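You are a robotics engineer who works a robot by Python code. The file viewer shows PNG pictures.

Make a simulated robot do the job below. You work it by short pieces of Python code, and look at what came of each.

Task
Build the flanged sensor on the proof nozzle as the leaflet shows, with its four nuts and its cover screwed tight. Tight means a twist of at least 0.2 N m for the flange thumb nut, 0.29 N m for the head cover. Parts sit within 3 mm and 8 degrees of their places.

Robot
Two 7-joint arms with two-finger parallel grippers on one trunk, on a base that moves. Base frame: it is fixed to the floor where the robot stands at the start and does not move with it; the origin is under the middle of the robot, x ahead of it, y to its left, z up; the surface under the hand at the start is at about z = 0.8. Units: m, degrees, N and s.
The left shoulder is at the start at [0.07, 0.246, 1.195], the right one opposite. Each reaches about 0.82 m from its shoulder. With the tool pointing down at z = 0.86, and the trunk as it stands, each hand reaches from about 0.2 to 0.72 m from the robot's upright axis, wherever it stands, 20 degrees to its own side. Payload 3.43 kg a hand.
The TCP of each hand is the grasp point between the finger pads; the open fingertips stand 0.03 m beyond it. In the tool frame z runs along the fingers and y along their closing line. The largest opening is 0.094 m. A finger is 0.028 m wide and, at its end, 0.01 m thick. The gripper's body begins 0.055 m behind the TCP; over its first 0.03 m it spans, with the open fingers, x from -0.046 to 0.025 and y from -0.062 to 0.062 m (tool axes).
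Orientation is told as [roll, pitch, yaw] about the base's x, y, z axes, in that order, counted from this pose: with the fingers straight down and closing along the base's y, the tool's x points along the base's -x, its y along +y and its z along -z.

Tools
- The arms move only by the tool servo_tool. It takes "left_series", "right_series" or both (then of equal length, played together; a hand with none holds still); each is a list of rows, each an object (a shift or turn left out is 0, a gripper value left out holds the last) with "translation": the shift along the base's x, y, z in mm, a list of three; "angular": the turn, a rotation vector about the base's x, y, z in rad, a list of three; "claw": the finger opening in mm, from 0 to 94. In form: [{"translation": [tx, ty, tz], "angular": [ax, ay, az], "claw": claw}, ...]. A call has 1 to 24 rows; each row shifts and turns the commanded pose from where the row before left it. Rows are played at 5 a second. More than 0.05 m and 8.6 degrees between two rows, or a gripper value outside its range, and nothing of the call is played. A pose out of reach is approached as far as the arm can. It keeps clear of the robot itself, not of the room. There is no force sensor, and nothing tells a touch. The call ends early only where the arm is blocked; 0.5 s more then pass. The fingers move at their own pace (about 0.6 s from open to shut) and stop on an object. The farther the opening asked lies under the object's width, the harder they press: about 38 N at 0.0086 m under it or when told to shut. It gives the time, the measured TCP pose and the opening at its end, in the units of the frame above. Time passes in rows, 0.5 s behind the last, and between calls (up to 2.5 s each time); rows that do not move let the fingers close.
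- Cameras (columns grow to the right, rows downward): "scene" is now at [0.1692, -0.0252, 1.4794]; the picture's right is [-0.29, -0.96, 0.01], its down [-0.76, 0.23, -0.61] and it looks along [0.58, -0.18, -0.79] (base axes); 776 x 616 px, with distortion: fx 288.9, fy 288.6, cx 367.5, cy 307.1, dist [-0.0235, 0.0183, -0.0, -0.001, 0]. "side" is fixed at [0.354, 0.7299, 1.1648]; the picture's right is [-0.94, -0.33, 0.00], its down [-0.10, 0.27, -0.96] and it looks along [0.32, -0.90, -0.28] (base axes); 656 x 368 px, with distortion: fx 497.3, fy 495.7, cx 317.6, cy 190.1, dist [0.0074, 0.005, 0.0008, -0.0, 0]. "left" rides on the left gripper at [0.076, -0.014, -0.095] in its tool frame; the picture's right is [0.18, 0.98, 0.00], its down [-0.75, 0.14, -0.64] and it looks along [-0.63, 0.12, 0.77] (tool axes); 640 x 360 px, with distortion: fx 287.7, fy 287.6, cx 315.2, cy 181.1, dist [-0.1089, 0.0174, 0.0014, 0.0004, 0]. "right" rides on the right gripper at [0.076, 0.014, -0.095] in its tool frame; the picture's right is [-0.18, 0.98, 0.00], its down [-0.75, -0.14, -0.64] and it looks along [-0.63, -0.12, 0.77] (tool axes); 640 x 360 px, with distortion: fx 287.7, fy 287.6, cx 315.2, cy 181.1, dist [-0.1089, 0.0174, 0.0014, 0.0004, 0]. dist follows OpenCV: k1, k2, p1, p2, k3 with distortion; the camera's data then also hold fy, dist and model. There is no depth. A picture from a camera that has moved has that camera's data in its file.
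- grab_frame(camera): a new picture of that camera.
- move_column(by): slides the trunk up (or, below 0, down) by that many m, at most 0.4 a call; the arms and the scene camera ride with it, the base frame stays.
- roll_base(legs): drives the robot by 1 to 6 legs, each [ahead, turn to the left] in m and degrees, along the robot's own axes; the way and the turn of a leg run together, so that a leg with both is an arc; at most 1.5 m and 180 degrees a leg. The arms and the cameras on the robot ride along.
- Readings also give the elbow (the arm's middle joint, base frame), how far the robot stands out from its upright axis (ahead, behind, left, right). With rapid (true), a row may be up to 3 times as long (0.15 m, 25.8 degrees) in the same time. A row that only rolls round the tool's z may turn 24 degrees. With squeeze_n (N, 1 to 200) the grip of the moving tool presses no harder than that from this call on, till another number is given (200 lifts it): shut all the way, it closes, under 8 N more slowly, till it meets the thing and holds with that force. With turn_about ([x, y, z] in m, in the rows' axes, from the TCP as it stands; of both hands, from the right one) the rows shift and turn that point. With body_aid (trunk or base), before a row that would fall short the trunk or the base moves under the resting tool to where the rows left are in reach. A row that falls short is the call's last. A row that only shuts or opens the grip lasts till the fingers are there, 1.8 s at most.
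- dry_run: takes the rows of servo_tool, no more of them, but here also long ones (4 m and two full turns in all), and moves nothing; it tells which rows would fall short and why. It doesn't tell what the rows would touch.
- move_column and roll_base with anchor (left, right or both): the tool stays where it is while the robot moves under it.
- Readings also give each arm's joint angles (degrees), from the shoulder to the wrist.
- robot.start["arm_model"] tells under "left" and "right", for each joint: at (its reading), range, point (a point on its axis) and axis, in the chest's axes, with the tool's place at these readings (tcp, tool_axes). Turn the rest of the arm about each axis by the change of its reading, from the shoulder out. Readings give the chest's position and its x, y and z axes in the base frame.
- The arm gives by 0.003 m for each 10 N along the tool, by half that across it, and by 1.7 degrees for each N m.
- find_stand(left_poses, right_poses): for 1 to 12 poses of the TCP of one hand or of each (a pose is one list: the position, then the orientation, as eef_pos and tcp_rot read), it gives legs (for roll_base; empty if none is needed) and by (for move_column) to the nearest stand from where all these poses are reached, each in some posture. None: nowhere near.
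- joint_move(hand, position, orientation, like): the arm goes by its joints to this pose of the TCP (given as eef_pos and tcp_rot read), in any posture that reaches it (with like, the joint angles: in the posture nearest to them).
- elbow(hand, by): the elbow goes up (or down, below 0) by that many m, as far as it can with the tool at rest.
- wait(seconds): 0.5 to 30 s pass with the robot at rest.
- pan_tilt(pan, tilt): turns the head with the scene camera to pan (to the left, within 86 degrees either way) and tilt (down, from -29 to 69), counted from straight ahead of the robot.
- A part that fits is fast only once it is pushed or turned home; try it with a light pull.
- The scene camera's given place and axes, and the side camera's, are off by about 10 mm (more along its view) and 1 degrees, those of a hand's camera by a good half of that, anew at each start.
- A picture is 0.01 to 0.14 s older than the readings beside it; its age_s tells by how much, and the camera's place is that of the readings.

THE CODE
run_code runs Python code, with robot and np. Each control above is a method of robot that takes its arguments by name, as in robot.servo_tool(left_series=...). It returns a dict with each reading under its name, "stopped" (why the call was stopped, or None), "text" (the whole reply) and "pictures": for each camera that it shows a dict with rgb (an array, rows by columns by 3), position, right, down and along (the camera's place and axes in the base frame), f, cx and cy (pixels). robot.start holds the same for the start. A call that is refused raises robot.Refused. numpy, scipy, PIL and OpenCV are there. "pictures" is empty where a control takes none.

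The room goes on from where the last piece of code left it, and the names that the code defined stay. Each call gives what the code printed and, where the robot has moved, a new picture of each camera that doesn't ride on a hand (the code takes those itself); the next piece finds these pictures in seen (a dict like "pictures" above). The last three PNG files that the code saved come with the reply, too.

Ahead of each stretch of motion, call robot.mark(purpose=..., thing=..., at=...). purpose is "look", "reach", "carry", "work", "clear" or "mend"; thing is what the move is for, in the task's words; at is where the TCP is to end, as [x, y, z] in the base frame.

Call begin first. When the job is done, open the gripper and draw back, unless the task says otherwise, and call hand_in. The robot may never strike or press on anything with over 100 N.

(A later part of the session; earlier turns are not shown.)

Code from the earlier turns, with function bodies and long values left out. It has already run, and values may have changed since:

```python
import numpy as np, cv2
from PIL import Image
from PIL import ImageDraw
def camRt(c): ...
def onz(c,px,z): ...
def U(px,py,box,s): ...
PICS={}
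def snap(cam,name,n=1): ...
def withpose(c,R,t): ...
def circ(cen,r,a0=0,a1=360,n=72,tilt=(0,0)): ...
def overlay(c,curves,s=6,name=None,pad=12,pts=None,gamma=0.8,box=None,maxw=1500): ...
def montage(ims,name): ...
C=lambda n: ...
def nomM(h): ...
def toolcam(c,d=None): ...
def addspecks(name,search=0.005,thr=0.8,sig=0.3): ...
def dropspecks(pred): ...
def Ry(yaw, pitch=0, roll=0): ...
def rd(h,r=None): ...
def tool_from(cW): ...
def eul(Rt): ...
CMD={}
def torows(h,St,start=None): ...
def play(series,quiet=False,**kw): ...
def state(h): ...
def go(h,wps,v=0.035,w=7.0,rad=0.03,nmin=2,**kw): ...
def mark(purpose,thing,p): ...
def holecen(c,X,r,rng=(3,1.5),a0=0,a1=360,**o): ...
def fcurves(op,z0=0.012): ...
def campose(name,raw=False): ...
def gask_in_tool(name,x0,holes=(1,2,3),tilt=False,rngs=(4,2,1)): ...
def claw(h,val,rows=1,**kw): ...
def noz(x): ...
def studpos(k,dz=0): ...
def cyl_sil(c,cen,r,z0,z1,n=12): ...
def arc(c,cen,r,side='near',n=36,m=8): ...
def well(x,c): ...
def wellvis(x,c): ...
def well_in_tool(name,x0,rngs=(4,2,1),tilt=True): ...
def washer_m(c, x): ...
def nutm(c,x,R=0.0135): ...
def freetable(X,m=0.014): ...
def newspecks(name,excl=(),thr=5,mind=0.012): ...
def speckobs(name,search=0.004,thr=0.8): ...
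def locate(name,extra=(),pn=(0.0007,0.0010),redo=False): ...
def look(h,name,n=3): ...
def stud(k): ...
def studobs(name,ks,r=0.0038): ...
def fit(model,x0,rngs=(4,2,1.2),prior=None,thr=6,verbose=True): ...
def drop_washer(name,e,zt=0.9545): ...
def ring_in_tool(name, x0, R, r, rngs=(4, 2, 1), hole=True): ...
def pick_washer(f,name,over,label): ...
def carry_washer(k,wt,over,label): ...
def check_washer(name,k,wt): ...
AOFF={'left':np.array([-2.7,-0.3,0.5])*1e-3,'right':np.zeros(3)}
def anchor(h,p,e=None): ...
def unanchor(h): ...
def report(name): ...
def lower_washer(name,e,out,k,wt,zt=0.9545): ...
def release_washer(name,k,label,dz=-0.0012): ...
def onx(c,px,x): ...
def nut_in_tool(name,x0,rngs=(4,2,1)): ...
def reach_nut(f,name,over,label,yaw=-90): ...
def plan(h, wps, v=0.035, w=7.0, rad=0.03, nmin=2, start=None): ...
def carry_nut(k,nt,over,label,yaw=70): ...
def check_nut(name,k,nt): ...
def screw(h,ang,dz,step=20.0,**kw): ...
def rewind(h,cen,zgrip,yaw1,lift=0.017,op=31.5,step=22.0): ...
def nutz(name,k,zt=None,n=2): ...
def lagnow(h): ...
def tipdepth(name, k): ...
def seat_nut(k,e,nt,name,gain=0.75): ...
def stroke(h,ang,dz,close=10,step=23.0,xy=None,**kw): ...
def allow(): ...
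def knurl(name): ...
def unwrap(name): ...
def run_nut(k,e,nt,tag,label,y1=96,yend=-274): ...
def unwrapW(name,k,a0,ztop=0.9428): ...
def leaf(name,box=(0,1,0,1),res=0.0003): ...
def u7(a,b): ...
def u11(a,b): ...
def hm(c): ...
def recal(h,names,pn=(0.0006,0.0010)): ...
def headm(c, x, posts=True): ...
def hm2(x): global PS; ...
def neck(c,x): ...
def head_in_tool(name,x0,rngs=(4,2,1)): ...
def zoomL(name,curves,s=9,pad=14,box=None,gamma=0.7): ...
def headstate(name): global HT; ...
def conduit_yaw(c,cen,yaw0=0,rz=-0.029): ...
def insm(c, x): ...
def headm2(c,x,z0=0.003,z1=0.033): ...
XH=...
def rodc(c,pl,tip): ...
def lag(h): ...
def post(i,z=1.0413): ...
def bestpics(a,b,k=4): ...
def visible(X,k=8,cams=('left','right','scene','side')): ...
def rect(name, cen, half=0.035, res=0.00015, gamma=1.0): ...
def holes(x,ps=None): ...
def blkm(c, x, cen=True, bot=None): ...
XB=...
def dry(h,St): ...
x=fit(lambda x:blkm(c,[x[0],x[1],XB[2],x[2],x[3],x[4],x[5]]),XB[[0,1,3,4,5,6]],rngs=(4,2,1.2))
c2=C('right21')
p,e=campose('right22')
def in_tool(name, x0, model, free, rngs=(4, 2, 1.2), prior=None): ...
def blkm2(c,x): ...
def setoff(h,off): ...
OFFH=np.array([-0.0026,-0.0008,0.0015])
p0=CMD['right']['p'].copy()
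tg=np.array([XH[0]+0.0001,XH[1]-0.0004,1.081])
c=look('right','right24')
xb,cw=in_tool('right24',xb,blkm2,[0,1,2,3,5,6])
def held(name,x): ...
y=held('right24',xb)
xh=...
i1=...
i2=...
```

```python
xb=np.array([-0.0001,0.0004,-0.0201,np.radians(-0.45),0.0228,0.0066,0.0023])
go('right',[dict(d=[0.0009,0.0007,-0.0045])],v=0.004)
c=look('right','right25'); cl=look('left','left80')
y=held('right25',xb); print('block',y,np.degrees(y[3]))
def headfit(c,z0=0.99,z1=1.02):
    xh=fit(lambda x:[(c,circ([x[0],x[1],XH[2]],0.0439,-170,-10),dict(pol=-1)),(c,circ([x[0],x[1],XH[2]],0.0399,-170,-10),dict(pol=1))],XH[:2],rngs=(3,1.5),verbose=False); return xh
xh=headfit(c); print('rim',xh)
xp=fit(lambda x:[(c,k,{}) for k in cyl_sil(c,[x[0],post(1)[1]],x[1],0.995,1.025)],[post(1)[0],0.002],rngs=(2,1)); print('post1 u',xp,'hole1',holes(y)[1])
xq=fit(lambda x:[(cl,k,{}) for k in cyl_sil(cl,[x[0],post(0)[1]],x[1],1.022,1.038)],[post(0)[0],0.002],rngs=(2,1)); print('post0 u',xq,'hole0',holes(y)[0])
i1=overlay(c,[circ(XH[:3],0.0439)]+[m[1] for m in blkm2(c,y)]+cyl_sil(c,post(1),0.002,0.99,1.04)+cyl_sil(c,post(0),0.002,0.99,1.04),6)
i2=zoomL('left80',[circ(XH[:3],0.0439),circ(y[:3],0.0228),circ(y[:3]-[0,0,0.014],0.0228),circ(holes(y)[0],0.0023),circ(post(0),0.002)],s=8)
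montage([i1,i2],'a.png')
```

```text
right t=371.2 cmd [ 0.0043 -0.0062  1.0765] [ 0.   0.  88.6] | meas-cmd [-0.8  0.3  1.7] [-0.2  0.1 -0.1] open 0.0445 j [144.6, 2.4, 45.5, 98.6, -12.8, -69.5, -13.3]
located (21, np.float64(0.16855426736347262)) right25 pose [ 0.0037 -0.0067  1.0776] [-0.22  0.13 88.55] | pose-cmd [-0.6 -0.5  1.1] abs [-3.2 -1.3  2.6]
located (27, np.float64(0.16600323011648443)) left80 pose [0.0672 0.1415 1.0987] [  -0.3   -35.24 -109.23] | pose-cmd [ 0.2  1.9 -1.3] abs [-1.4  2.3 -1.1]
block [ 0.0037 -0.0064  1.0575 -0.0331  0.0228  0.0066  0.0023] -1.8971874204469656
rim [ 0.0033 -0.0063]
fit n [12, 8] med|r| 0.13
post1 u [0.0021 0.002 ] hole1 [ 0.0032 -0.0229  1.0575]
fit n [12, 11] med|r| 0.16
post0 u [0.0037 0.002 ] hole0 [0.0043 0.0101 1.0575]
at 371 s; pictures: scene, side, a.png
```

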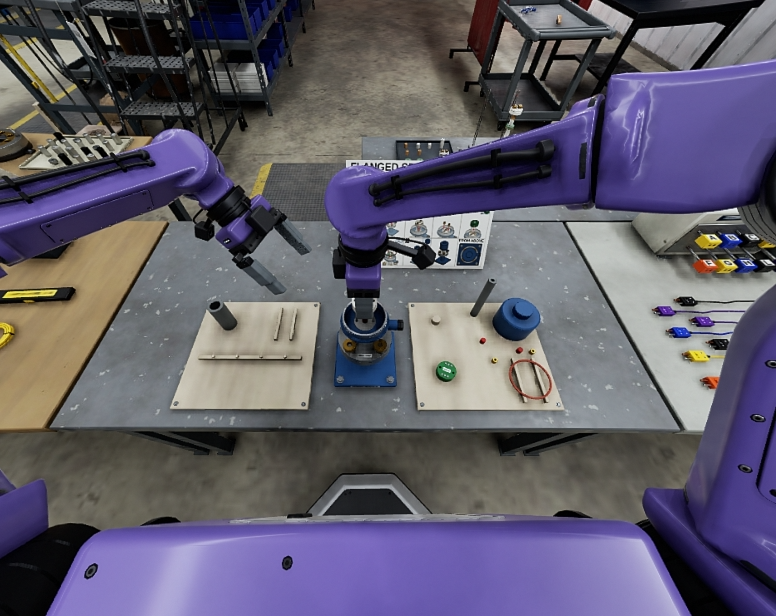

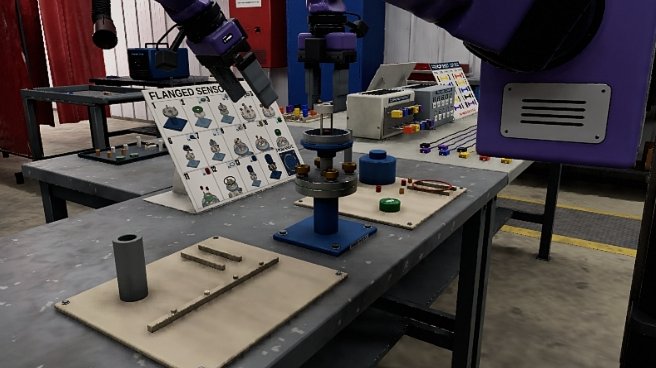

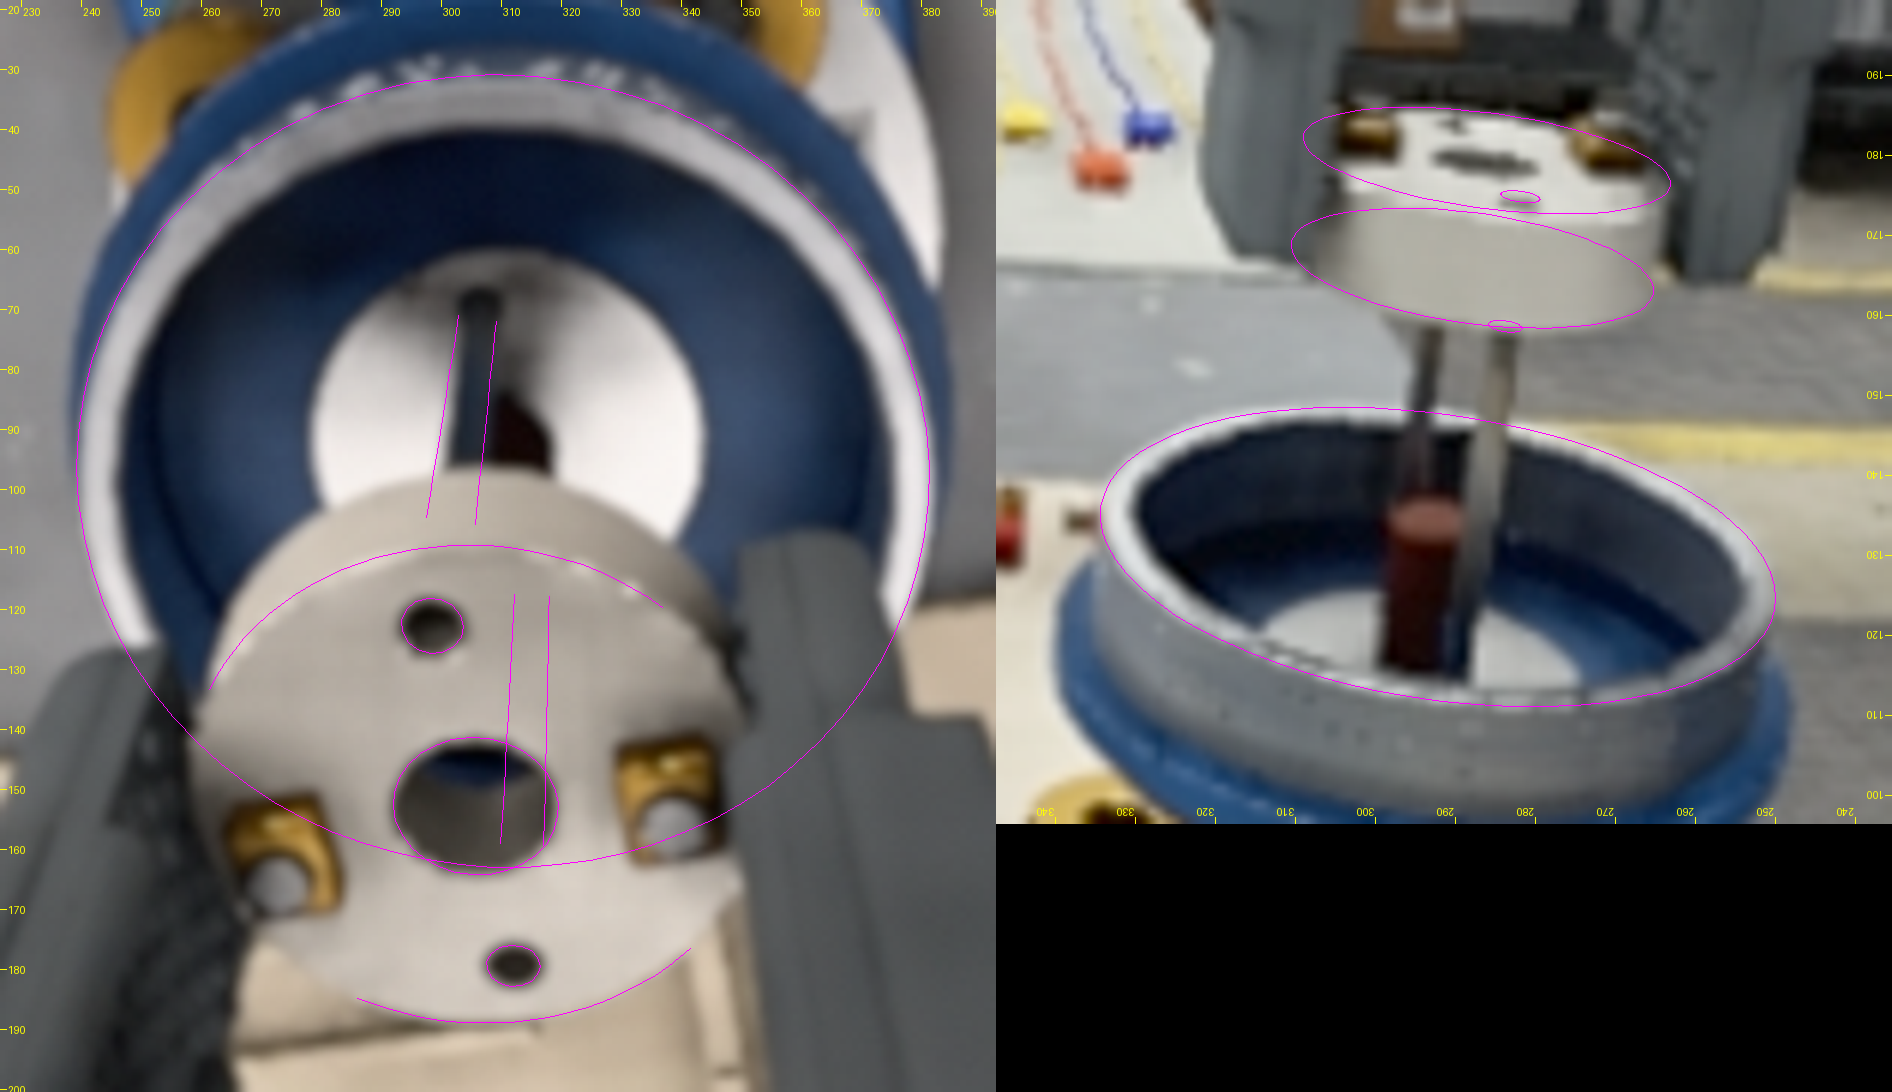

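```python
go('right',[dict(d=[-0.0006,0,-0.0015],yaw=88.1,rad=0.0005),dict(d=[0,0,-0.010])],v=0.003)
c=look('right','right26'); cl=look('left','left81')
y=held('right26',xb); print('block',y,np.degrees(y[3]))
i1=overlay(c,[circ(XH[:3],0.0439)]+[m[1] for m in blkm2(c,y)],6)
i2=zoomL('left81',[circ(XH[:3],0.0439),circ(y[:3],0.0228),circ(y[:3]-[0,0,0.014],0.0228),circ(holes(y)[0],0.0023),circ(post(0),0.002)],s=8)
montage([i1,i2],'a.png')
```

```text
right t=372.8 cmd [ 0.0037 -0.0062  1.065 ] [ 0.   0.  88.1] | meas-cmd [ 1.1  0.4 -1.1] [ 0.   0.2 -0.1] open 0.0445 j [143.6, 1.6, 44.8, 99.0, -13.8, -67.5, -13.3]
located (22, np.float64(0.1414628025166478)) right26 pose [ 0.0035 -0.0068  1.0645] [-0.07  0.22 88.1 ] | pose-cmd [-0.2 -0.6 -0.5] abs [-2.8 -1.4  1. ]
located (26, np.float64(0.15438196800528103)) left81 pose [0.0672 0.1415 1.0987] [  -0.3   -35.23 -109.25] | pose-cmd [ 0.2  1.8 -1.3] abs [-1.4  2.2 -1.1]
block [ 0.0035 -0.0065  1.0444 -0.0409  0.0228  0.0066  0.0023] -2.345651357990659
at 373 s; pictures: scene, side, a.png
```

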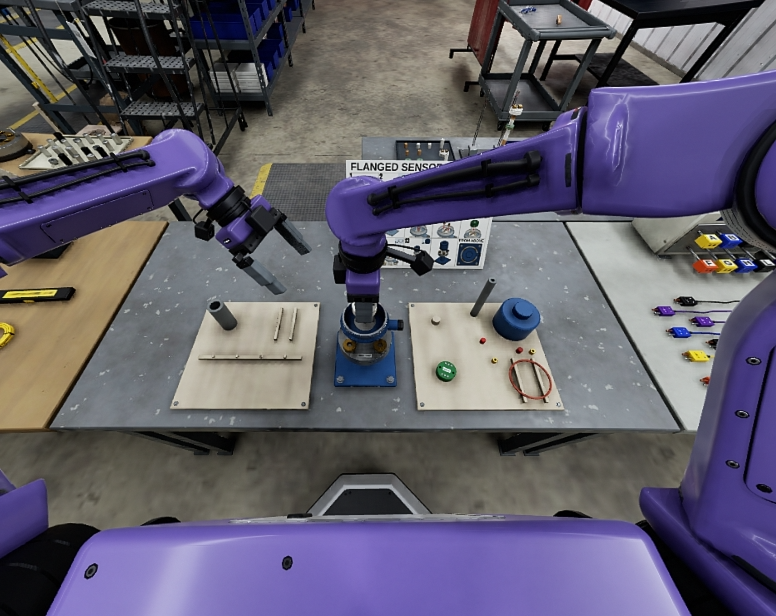

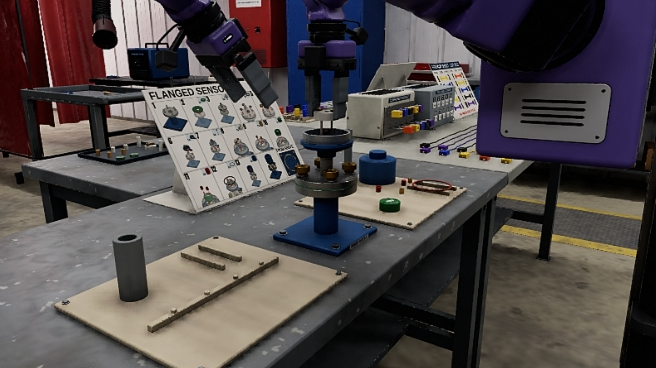

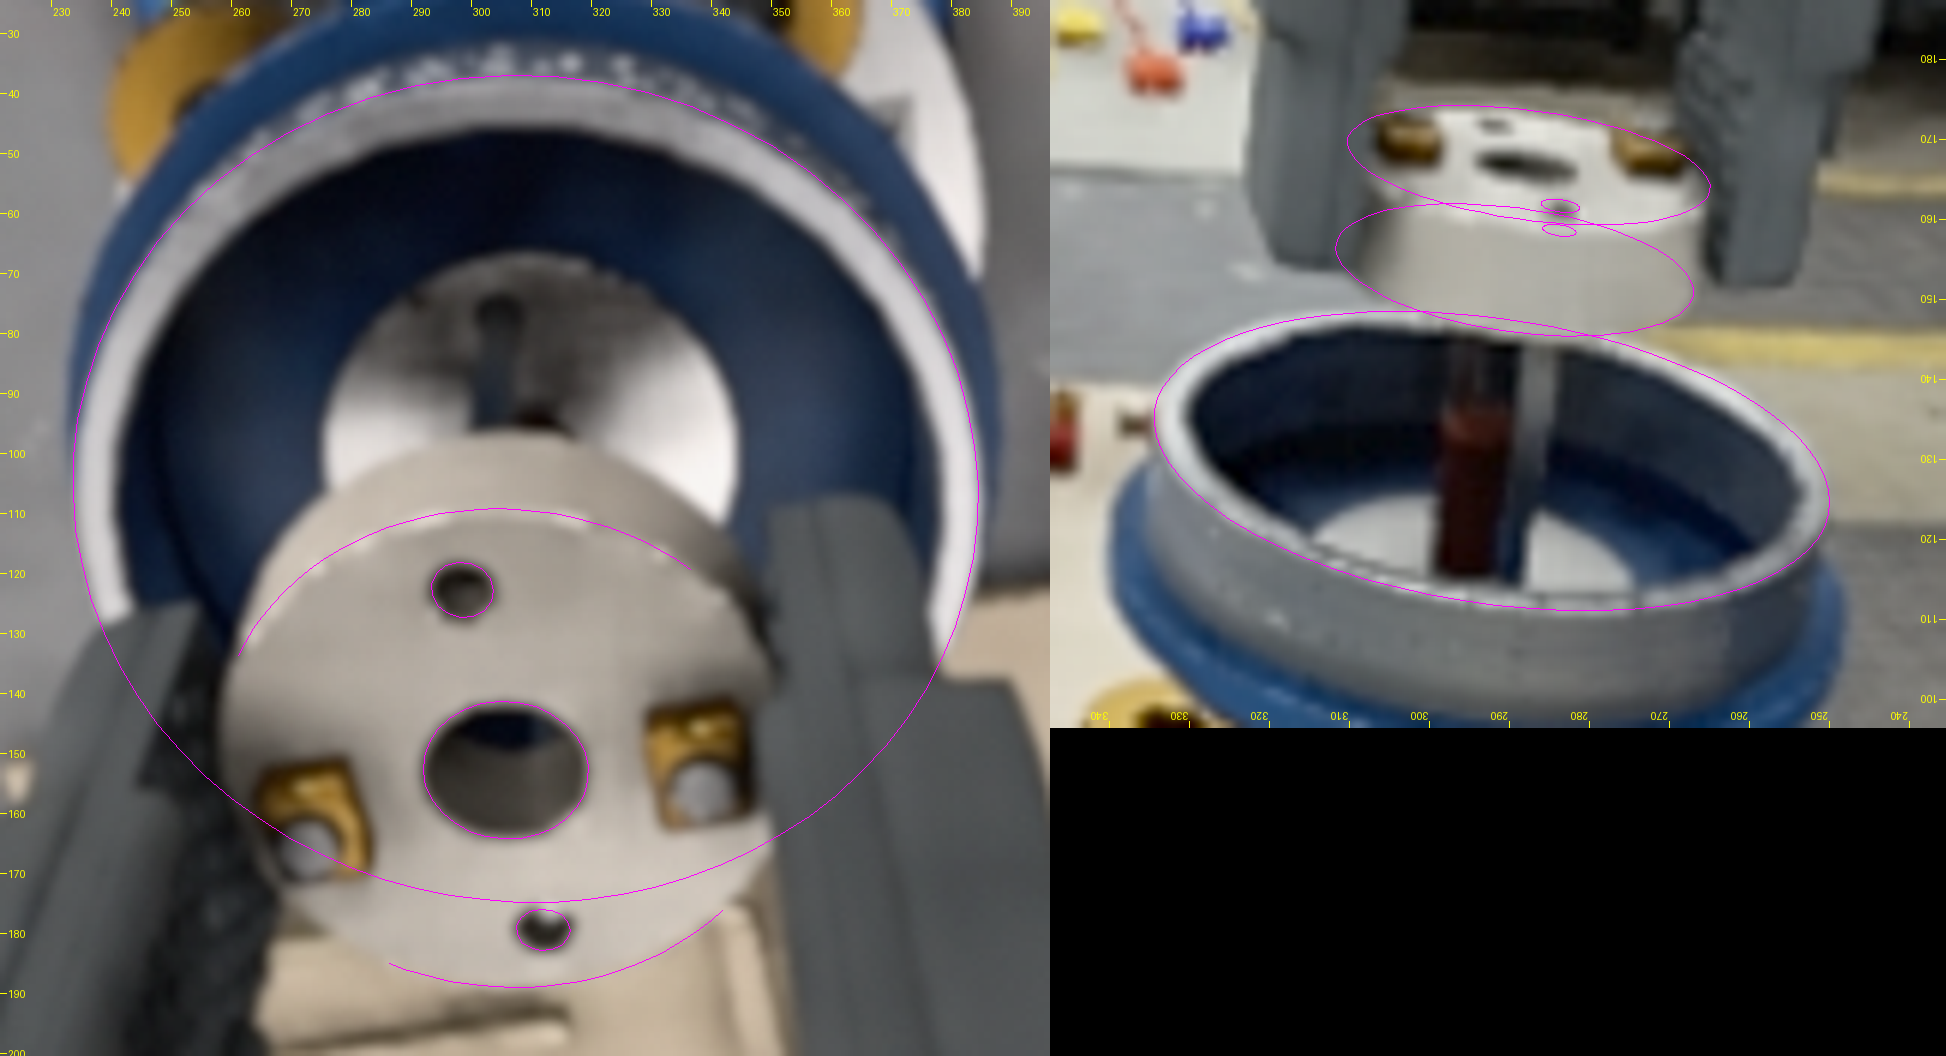

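```python
go('right',[dict(p=[0.0039,-0.0060,1.045],rad=0.002),dict(p=[0.0041,-0.0059,1.036],v=0.006,rad=0.002),dict(p=[0.0042,-0.0058,1.024],v=0.008,rad=0.002),dict(p=[0.0042,-0.0058,1.0188],v=0.004)],v=0.012)
c=look('right','right27'); cl=look('left','left82')
y=held('right27',xb); print('block',y,np.degrees(y[3]))
i1=overlay(c,[circ(XH[:3],0.0439)]+[m[1] for m in blkm2(c,y)],4.5)
i2=zoomL('left82',[circ(XH[:3],0.0439),circ(y[:3],0.0228),circ(holes(y)[0],0.0023),circ(post(0),0.002)],s=8)
montage([i1,i2],'a.png')
c1=C('scene4'); bx=(160,260)
G={k:onz(C('scene1'),U(*q,bx,3.6),z) for k,q,z in [('cap0',(1161,291),0.816),('cap1',(1294,324),0.816),('sp0',(1205,360),0.813),('sp1',(1340,328),0.813),('ring',(1333,428),0.817)]}
for k,v in G.items(): print(k,v,visible(v,9))
```

```text
right t=374.8 cmd [ 0.0042 -0.0058  1.0188] [ 0.   0.  88.1] | meas-cmd [1.2 0.  2.4] [ 0.1  0.2 -0.1] open 0.0445 j [139.0, -0.4, 42.9, 99.5, -18.7, -61.3, -13.5]
located (21, np.float64(0.10518842500338223)) right27 pose [ 0.0036 -0.0071  1.0216] [ 0.08  0.2  88.16] | pose-cmd [-0.6 -1.3  2.8] abs [-3.2 -2.1  4.3]
located (24, np.float64(0.15453545115276765)) left82 pose [0.0661 0.1408 1.0992] [  -0.2   -35.17 -109.3 ] | pose-cmd [-0.9  1.2 -0.8] abs [-2.5  1.6 -0.6]
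block [ 0.0035 -0.0068  1.0015 -0.0399  0.0228  0.0066  0.0023] -2.2862212178708288
cap0 [ 0.0428 -0.3102  0.816 ] [(0.68, 'right4', [76.0, 48.0]), (0.7, 'right3', [81.0, 51.0]), (0.8, 'right2', [118.0, 38.0]), (1.0, 'right14', [409.0, 40.0]), (1.0, 'right15', [409.0, 38.0]), (1.08, 'right13', [402.0, 31.0]), (1.28, 'left41_2', [622.0, 42.0]), (1.28, 'left7', [17.0, 64.0]), (1.41, 'left34', [151.0, 210.0])]
cap1 [ 0.0157 -0.3989  0.816 ] [(1.65, 'left34', [102.0, 227.0]), (1.8, 'right10', [28.0, 131.0]), (1.8, 'right11', [28.0, 131.0]), (1.8, 'right12', [28.0, 131.0]), (1.81, 'right8', [31.0, 129.0]), (1.81, 'right9', [29.0, 131.0]), (1.82, 'right7', [32.0, 129.0]), (1.83, 'right6', [34.0, 127.0]), (1.84, 'right5', [39.0, 118.0])]
sp0 [-0.0094 -0.3302  0.813 ] [(1.38, 'left41_2', [610.0, 94.0]), (1.46, 'left34', [107.0, 192.0]), (1.46, 'left41_0', [124.0, 209.0]), (1.61, 'right10', [54.0, 102.0]), (1.61, 'right11', [53.0, 102.0]), (1.61, 'right12', [53.0, 102.0]), (1.61, 'right9', [54.0, 101.0]), (1.62, 'right7', [57.0, 100.0]), (1.62, 'right8', [56.0, 100.0])]
sp1 [ 0.0137 -0.4325  0.813 ] [(1.76, 'left34', [92.0, 234.0]), (1.82, 'right1', [449.0, 84.0]), (1.83, 'right0', [377.0, 127.0]), (1.9, 'right10', [12.0, 134.0]), (1.9, 'right9', [13.0, 133.0]), (1.91, 'right7', [16.0, 132.0]), (1.91, 'right8', [15.0, 132.0]), (1.93, 'right6', [18.0, 130.0]), (1.94, 'right5', [22.0, 121.0])]
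ring [-0.0606 -0.4018  0.817 ] [(1.66, 'left34', [47.0, 197.0]), (1.67, 'left41_0', [67.0, 218.0]), (1.74, 'right0', [404.0, 90.0]), (1.76, 'right1', [474.0, 35.0]), (2.59, 'left69', [317.0, 132.0]), (2.59, 'left70', [317.0, 133.0]), (2.59, 'left71', [317.0, 133.0]), (2.59, 'left72', [317.0, 132.0]), (2.59, 'left73', [317.0, 132.0])]
at 375 s; pictures: scene, side, a.png
```

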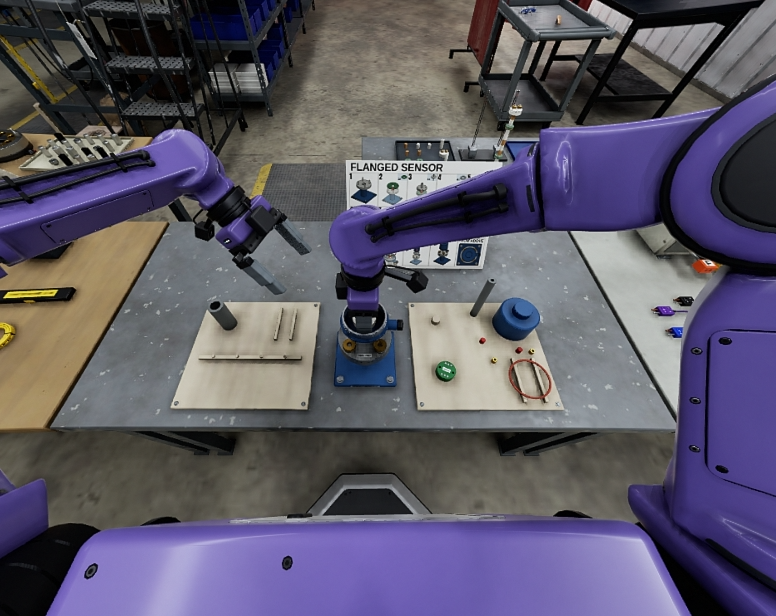

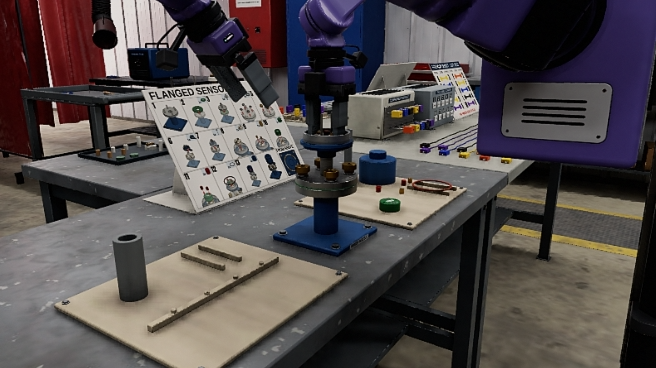

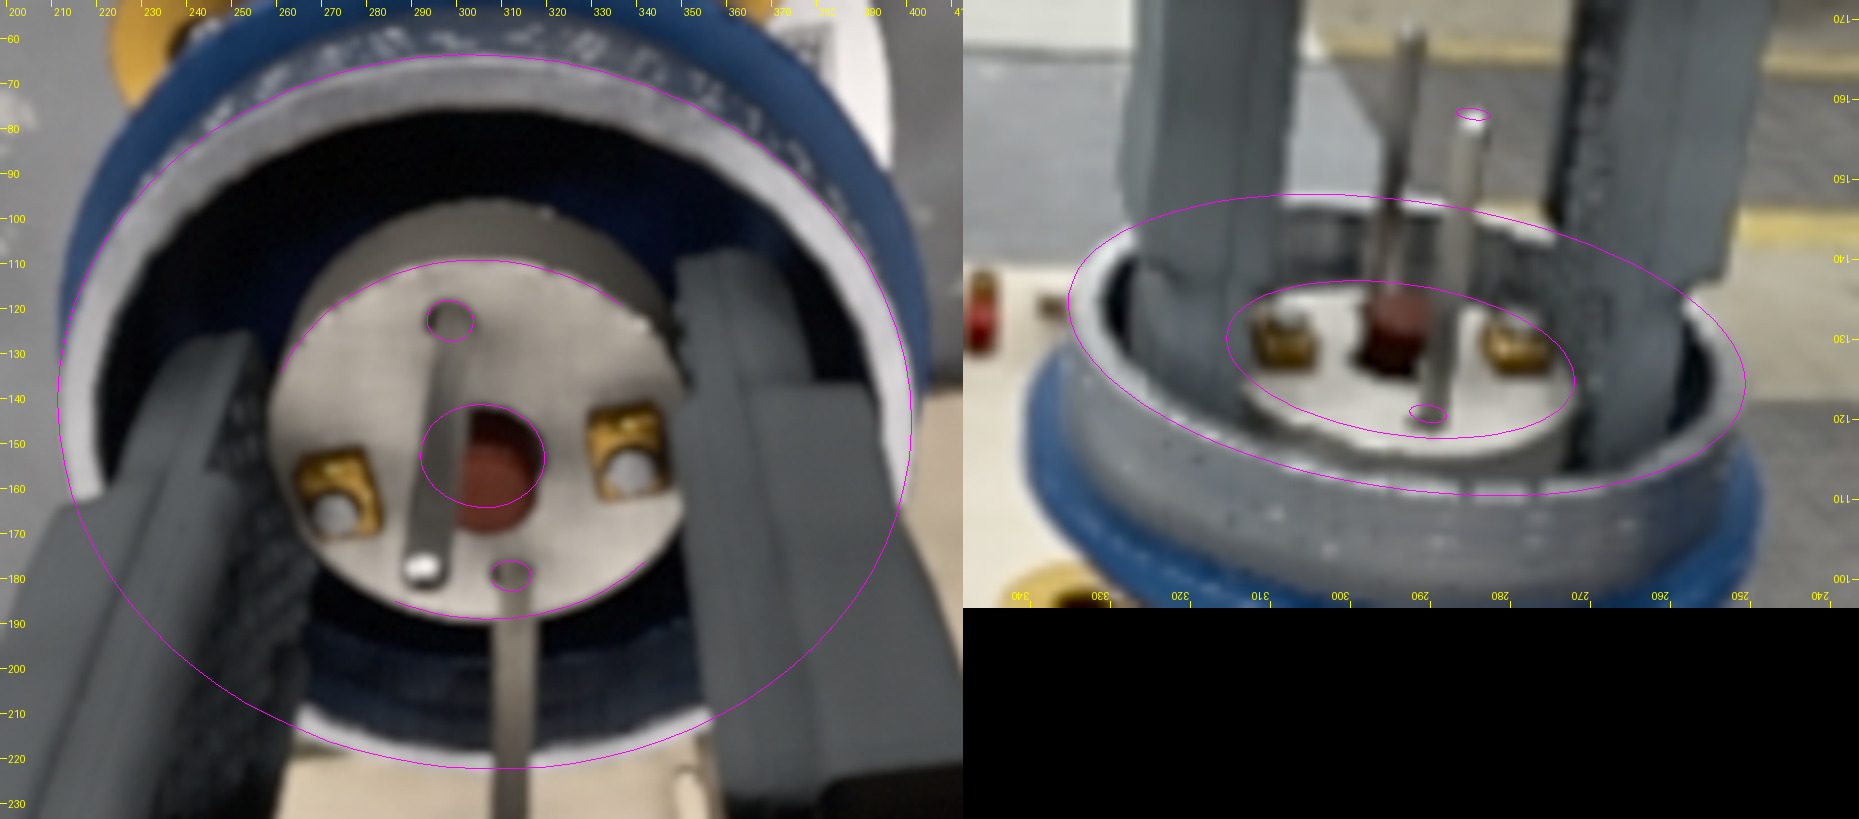

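```python
def views(X,names,r=0.006,h=0.012,s=10,pad=10):
    ims=[]
    for n in names:
        c=C(n); im=overlay(c,[circ([X[0],X[1],0.8066],r),circ([X[0],X[1],0.8066+h],r)],s,pad=pad); ImageDraw.Draw(im).text((20,25),n,fill=(0,255,0)); ims.append(im)
    return ims
def stack(rows,name):
    Wd=max(sum(i.width for i in r) for r in rows); H=sum(max(i.height for i in r) for r in rows); m=Image.new('RGB',(Wd,H)); y=0
    for r in rows:
        x=0
        for i in r: m.paste(i,(x,y)); x+=i.width
        y+=max(i.height for i in r)
    if m.width>1880: m=m.resize((1880,int(m.height*1880/m.width)))
    m.save(name)
snap('scene','scene5',4)
stack([views(G['sp0'],['right15','right22','left34','left41_0','right10','scene4'],0.005,0.010),views(G['sp1'],['right0','right1','left34','right5','left77','scene4'],0.005,0.010),
       views(G['cap0'],['right4','right2','right15','left34','left77','scene4'],0.006,0.014,s=7),views(G['cap1'],['right0','right1','left34','right10','left77','scene4'],0.006,0.014)],'a.png')
```

```text
at 375 s; pictures: a.png
```

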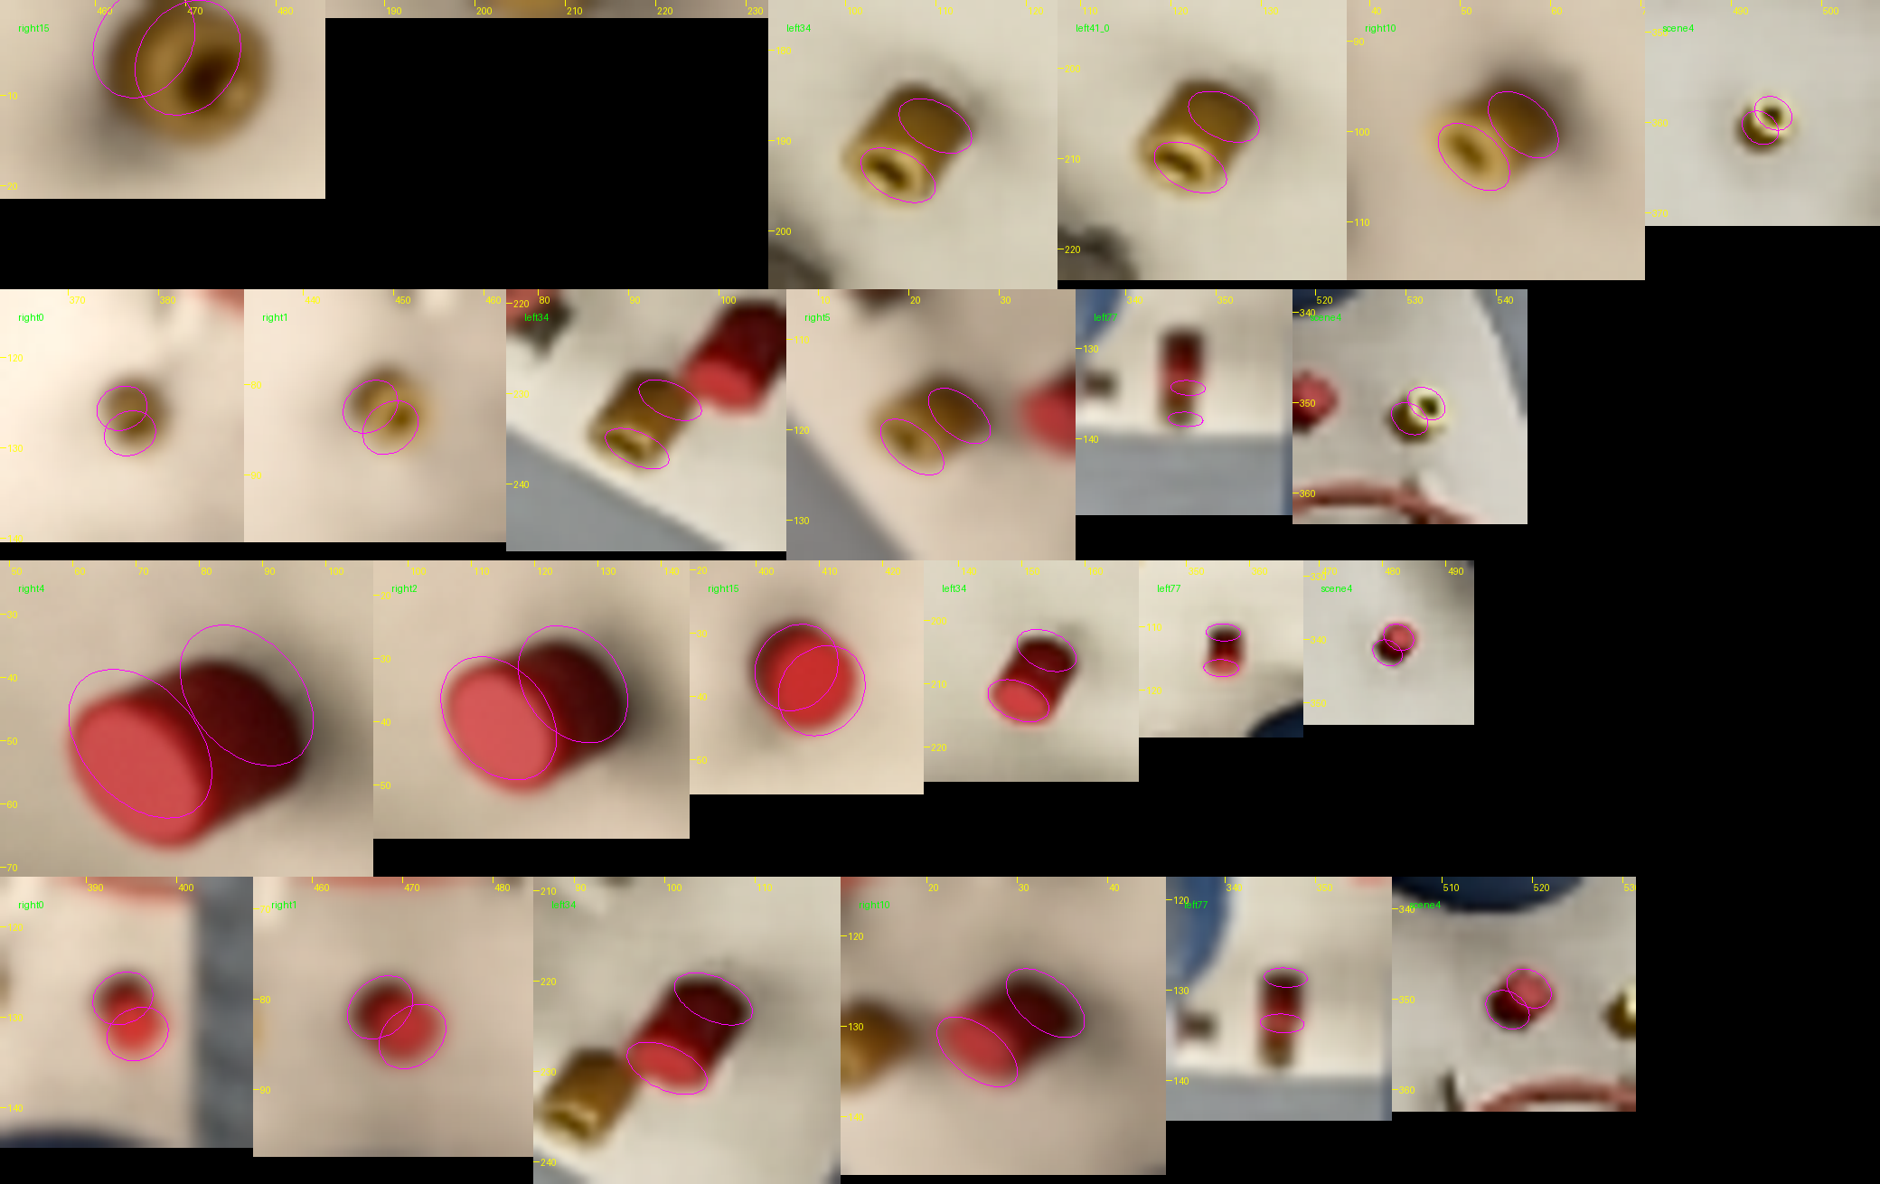

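```python
def silm(c,x,col=(0,0,1),bot=True):  # u,v,z0,h,r
    o=[(c,arc(c,[x[0],x[1],x[2]+x[3]],x[4],'far',n=16),dict(col=col))]+[(c,k,dict(col=col)) for k in cyl_sil(c,x[:2],x[4],x[2]+0.002,x[2]+x[3]-0.001,n=8)]
    if bot: o.append((c,arc(c,[x[0],x[1],x[2]],x[4],'near',n=16),dict(col=col)))
    return o
SM={}
rows=[]
for k,names,x0 in [('sp0',['right15','left34','left41_0','right10'],[-0.0105,-0.3295,0.8066,0.011,0.006]),('sp1',['right0','right1','left34','right5'],[0.012,-0.4325,0.8066,0.011,0.006]),('cap0',['right4','right2','right15','left34'],[0.0438,-0.3095,0.8066,0.013,0.0058]),('cap1',['right0','right1','left34','right10'],[0.0157,-0.3989,0.8066,0.013,0.0058])]:
    for n in names: locate(n)
    cs=[C(n) for n in names]
    x=fit(lambda x:sum([silm(c,x) for c in cs],[]),x0,rngs=(2.5,1.5,1),prior=[1,1,0.001,0.002,0.001]); SM[k]=x; print(k,x)
    rows.append([overlay(c,[m[1] for m in silm(c,x)],9,pad=8) for c in cs])
stack(rows,'a.png')
```

```text
fit n [15, 0, 0, 10, 12, 8, 0, 16, 14, 8, 0, 16, 13, 8, 0, 16] med|r| 0.12
sp0 [-0.011  -0.3282  0.8075  0.0107  0.0057]
fit n [16, 0, 8, 16, 16, 0, 8, 16, 16, 8, 0, 16, 16, 8, 0, 16] med|r| 0.19
sp1 [ 0.0115 -0.4311  0.8071  0.0101  0.0053]
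fit n [16, 8, 0, 16, 16, 8, 0, 16, 16, 0, 8, 16, 16, 8, 0, 16] med|r| 0.14
cap0 [ 0.0438 -0.311   0.8075  0.0127  0.0061]
fit n [16, 0, 8, 16, 16, 0, 8, 16, 12, 8, 0, 16, 16, 8, 0, 16] med|r| 0.15
cap1 [ 0.0155 -0.3989  0.8071  0.0128  0.0056]
at 375 s; pictures: a.png
```

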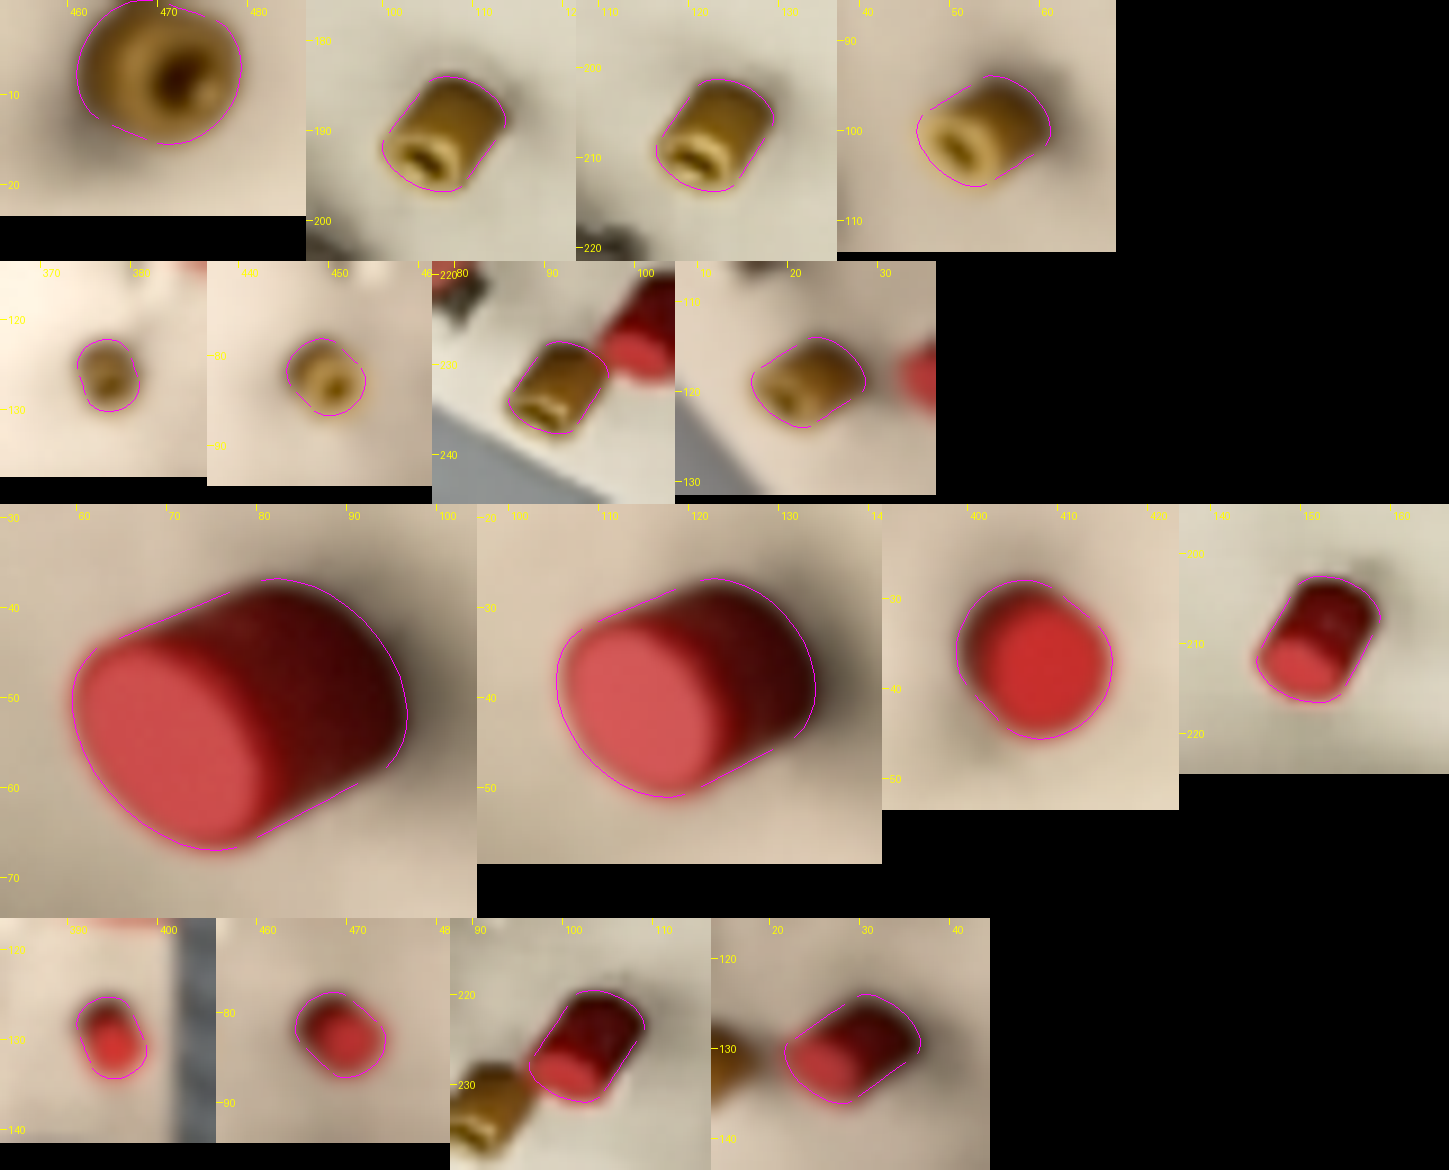

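```python
cen=[-0.02,-0.395,0.815]
montage([rect(n,cen,0.11,0.00036) for n in ['scene4','right0','right1']],'a.png')
montage([rect(n,cen,0.11,0.00036) for n in ['left34','left41_0','side0']],'b.png')
```

```text
at 375 s; pictures: a.png, b.png
```

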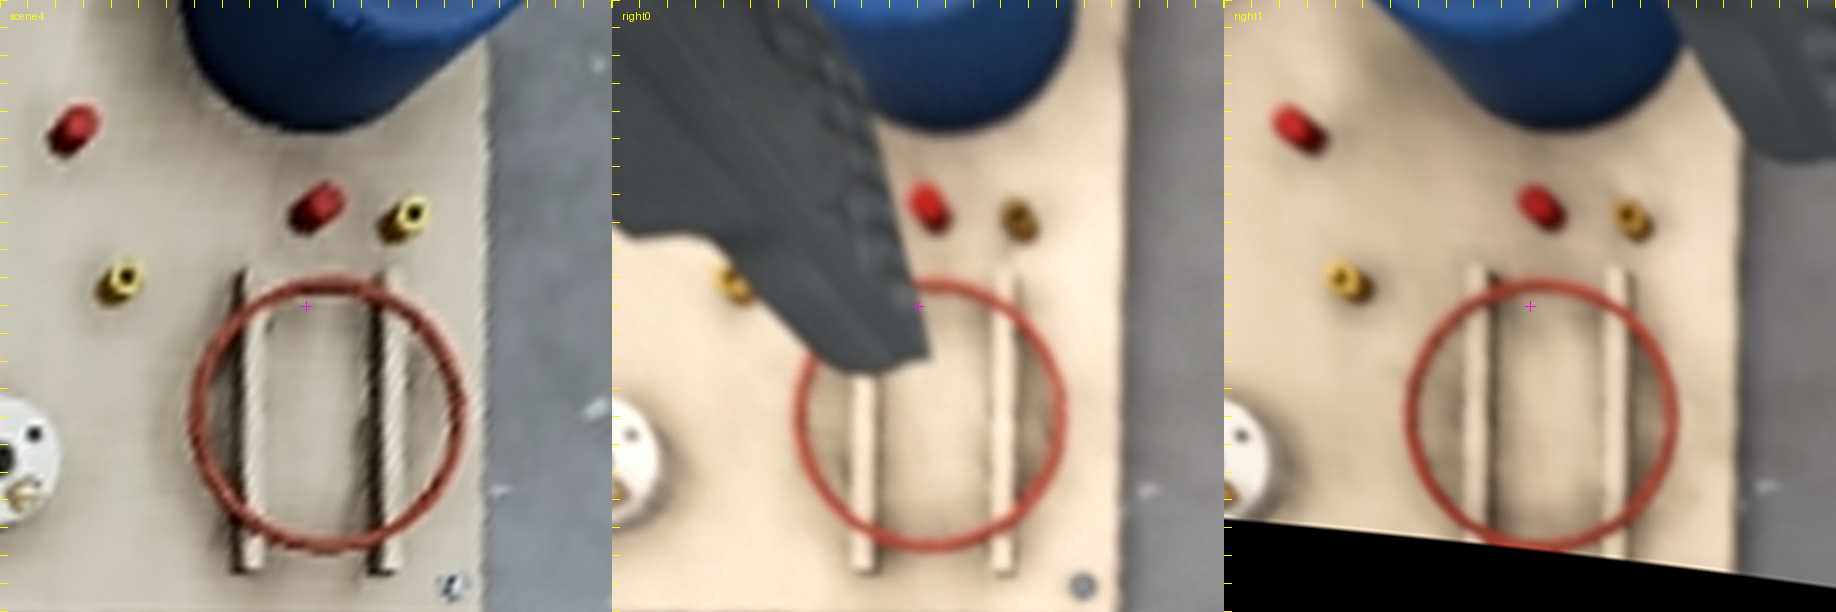

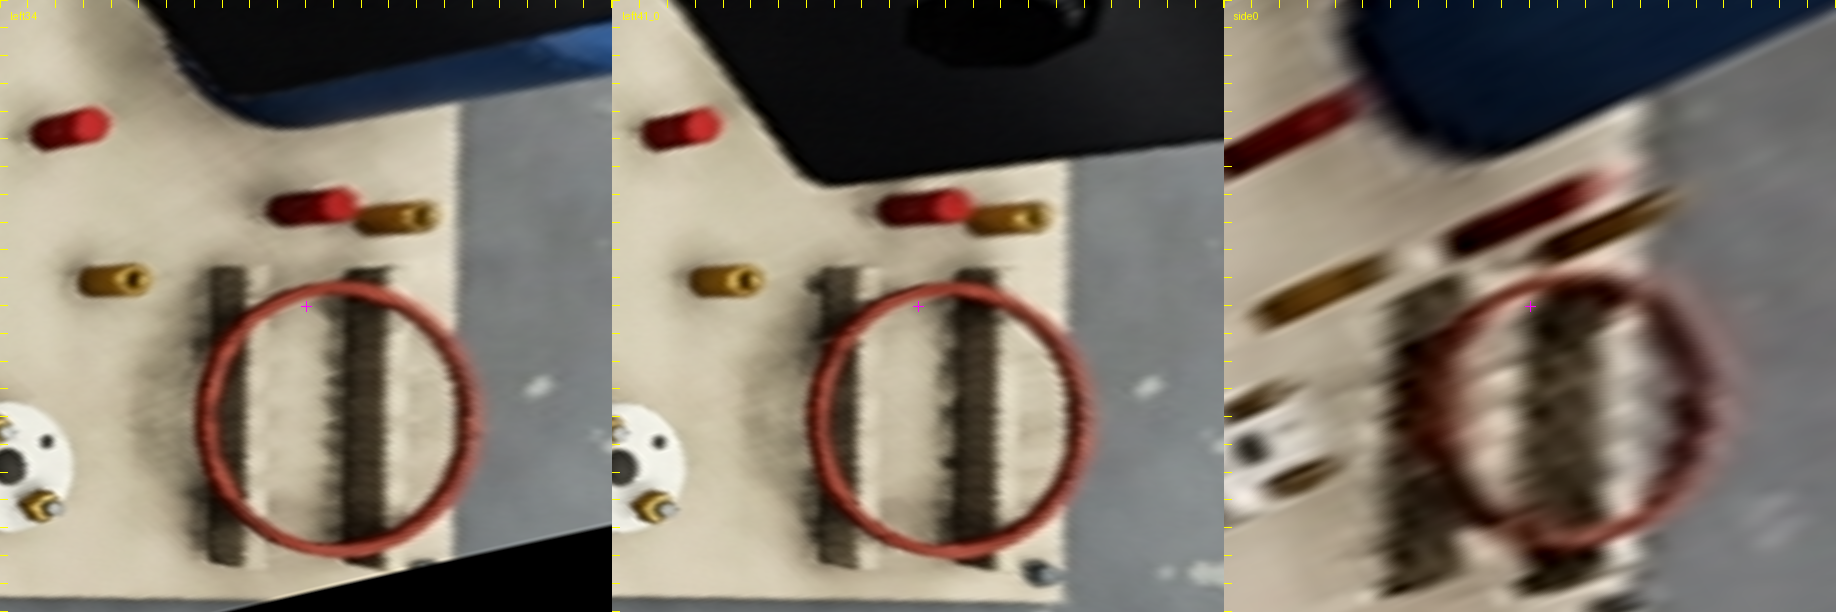

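```python
mark('clear','terminal block',[0.0042,-0.0058,1.088])
claw('right',49.5,quiet=True)
go('right',[dict(p=[0.0042,-0.0058,1.088])],v=0.03,quiet=True)
look('right','right28')
unanchor('right')
s=SM['sp1']; tg=np.array([s[0]+0.0025,s[1],0.8066+0.004+0.0305])
mark('reach','spacer',tg)
go('right',[dict(p=[0.0,-0.13,1.085],yaw=65,claw=35,rad=0.08),dict(p=[tg[0]-0.003,tg[1]+0.01,0.95],yaw=3,claw=20,rad=0.05),dict(p=[tg[0],tg[1],0.89],yaw=0,rad=0.01),dict(p=[tg[0],tg[1],0.860],v=0.02)],v=0.045,w=8)
c=look('right','right29'); look('left','left83')
def spm(c,x,hole=True):  # u,v,z0,h,r
    o=[(c,arc(c,[x[0],x[1],x[2]],x[4],'near',n=16),dict(col=(0,0,1))),(c,arc(c,[x[0],x[1],x[2]+x[3]],x[4],'far',n=16),dict(col=(0,0,1)))]+[(c,k,dict()) for k in cyl_sil(c,x[:2],x[4],x[2]+0.002,x[2]+x[3]-0.001,n=8)]
    if hole: o.append((c,circ([x[0],x[1],x[2]+x[3]],x[5],n=20),dict(pol=1)))
    return o
x=fit(lambda x:spm(c,x),np.r_[s[:2],0.8068,0.011,0.0055,0.0024],rngs=(4,2,1.2),prior=[1,1,0.0002,0.002,0.001,0.001]); print(x)
Image.fromarray(c['rgb']).resize((1280,720),Image.BICUBIC).save('a.png')
c2=C('right28'); yb=np.r_[XH[:2],1.000,XH[3],xb[4:]]
montage([overlay(c,[m[1] for m in spm(c,x)],10,pad=25),overlay(c2,[circ(XH[:3],0.0439)]+[m[1] for m in blkm(c2,yb)],4),zoomL('left83',[circ(XH[:3],0.0439),circ(yb[:3],0.0228),circ(post(0),0.002),circ(post(1),0.002)],s=5)],'b.png')
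```

```text
located (18, np.float64(0.16422694376021807)) right28 pose [ 0.0046 -0.0052  1.0872] [-0.11  0.26 88.14] | pose-cmd [ 0.4  0.6 -0.8] abs [-2.2 -0.2  0.7]
right t=380.9 cmd [ 0.014  -0.4311  0.86  ] [0. 0. 0.] | meas-cmd [-0.6  0.2 -0.2] [-0.2  0.2  0.1] open 0.0206 j [132.2, 31.6, -7.6, 100.8, -23.2, -32.2, 6.9]
located (12, np.float64(0.12741437338683897)) right29 pose [ 0.0129 -0.4317  0.86  ] [-0.18  0.22  0.2 ] | pose-cmd [-1.2 -0.6 -0. ] abs [-4.6 -0.5  1.6]
located (25, np.float64(0.15861621063277073)) left83 pose [0.0674 0.1408 1.0986] [  -0.3   -35.21 -109.24] | pose-cmd [ 0.4  1.2 -1.4] abs [-1.2  1.6 -1.2]
fit n [16, 16, 8, 4, 14] med|r| 0.16
[ 0.0118 -0.4313  0.8068  0.0105  0.0059  0.0028]
at 381 s; pictures: scene, side, a.png, b.png
```

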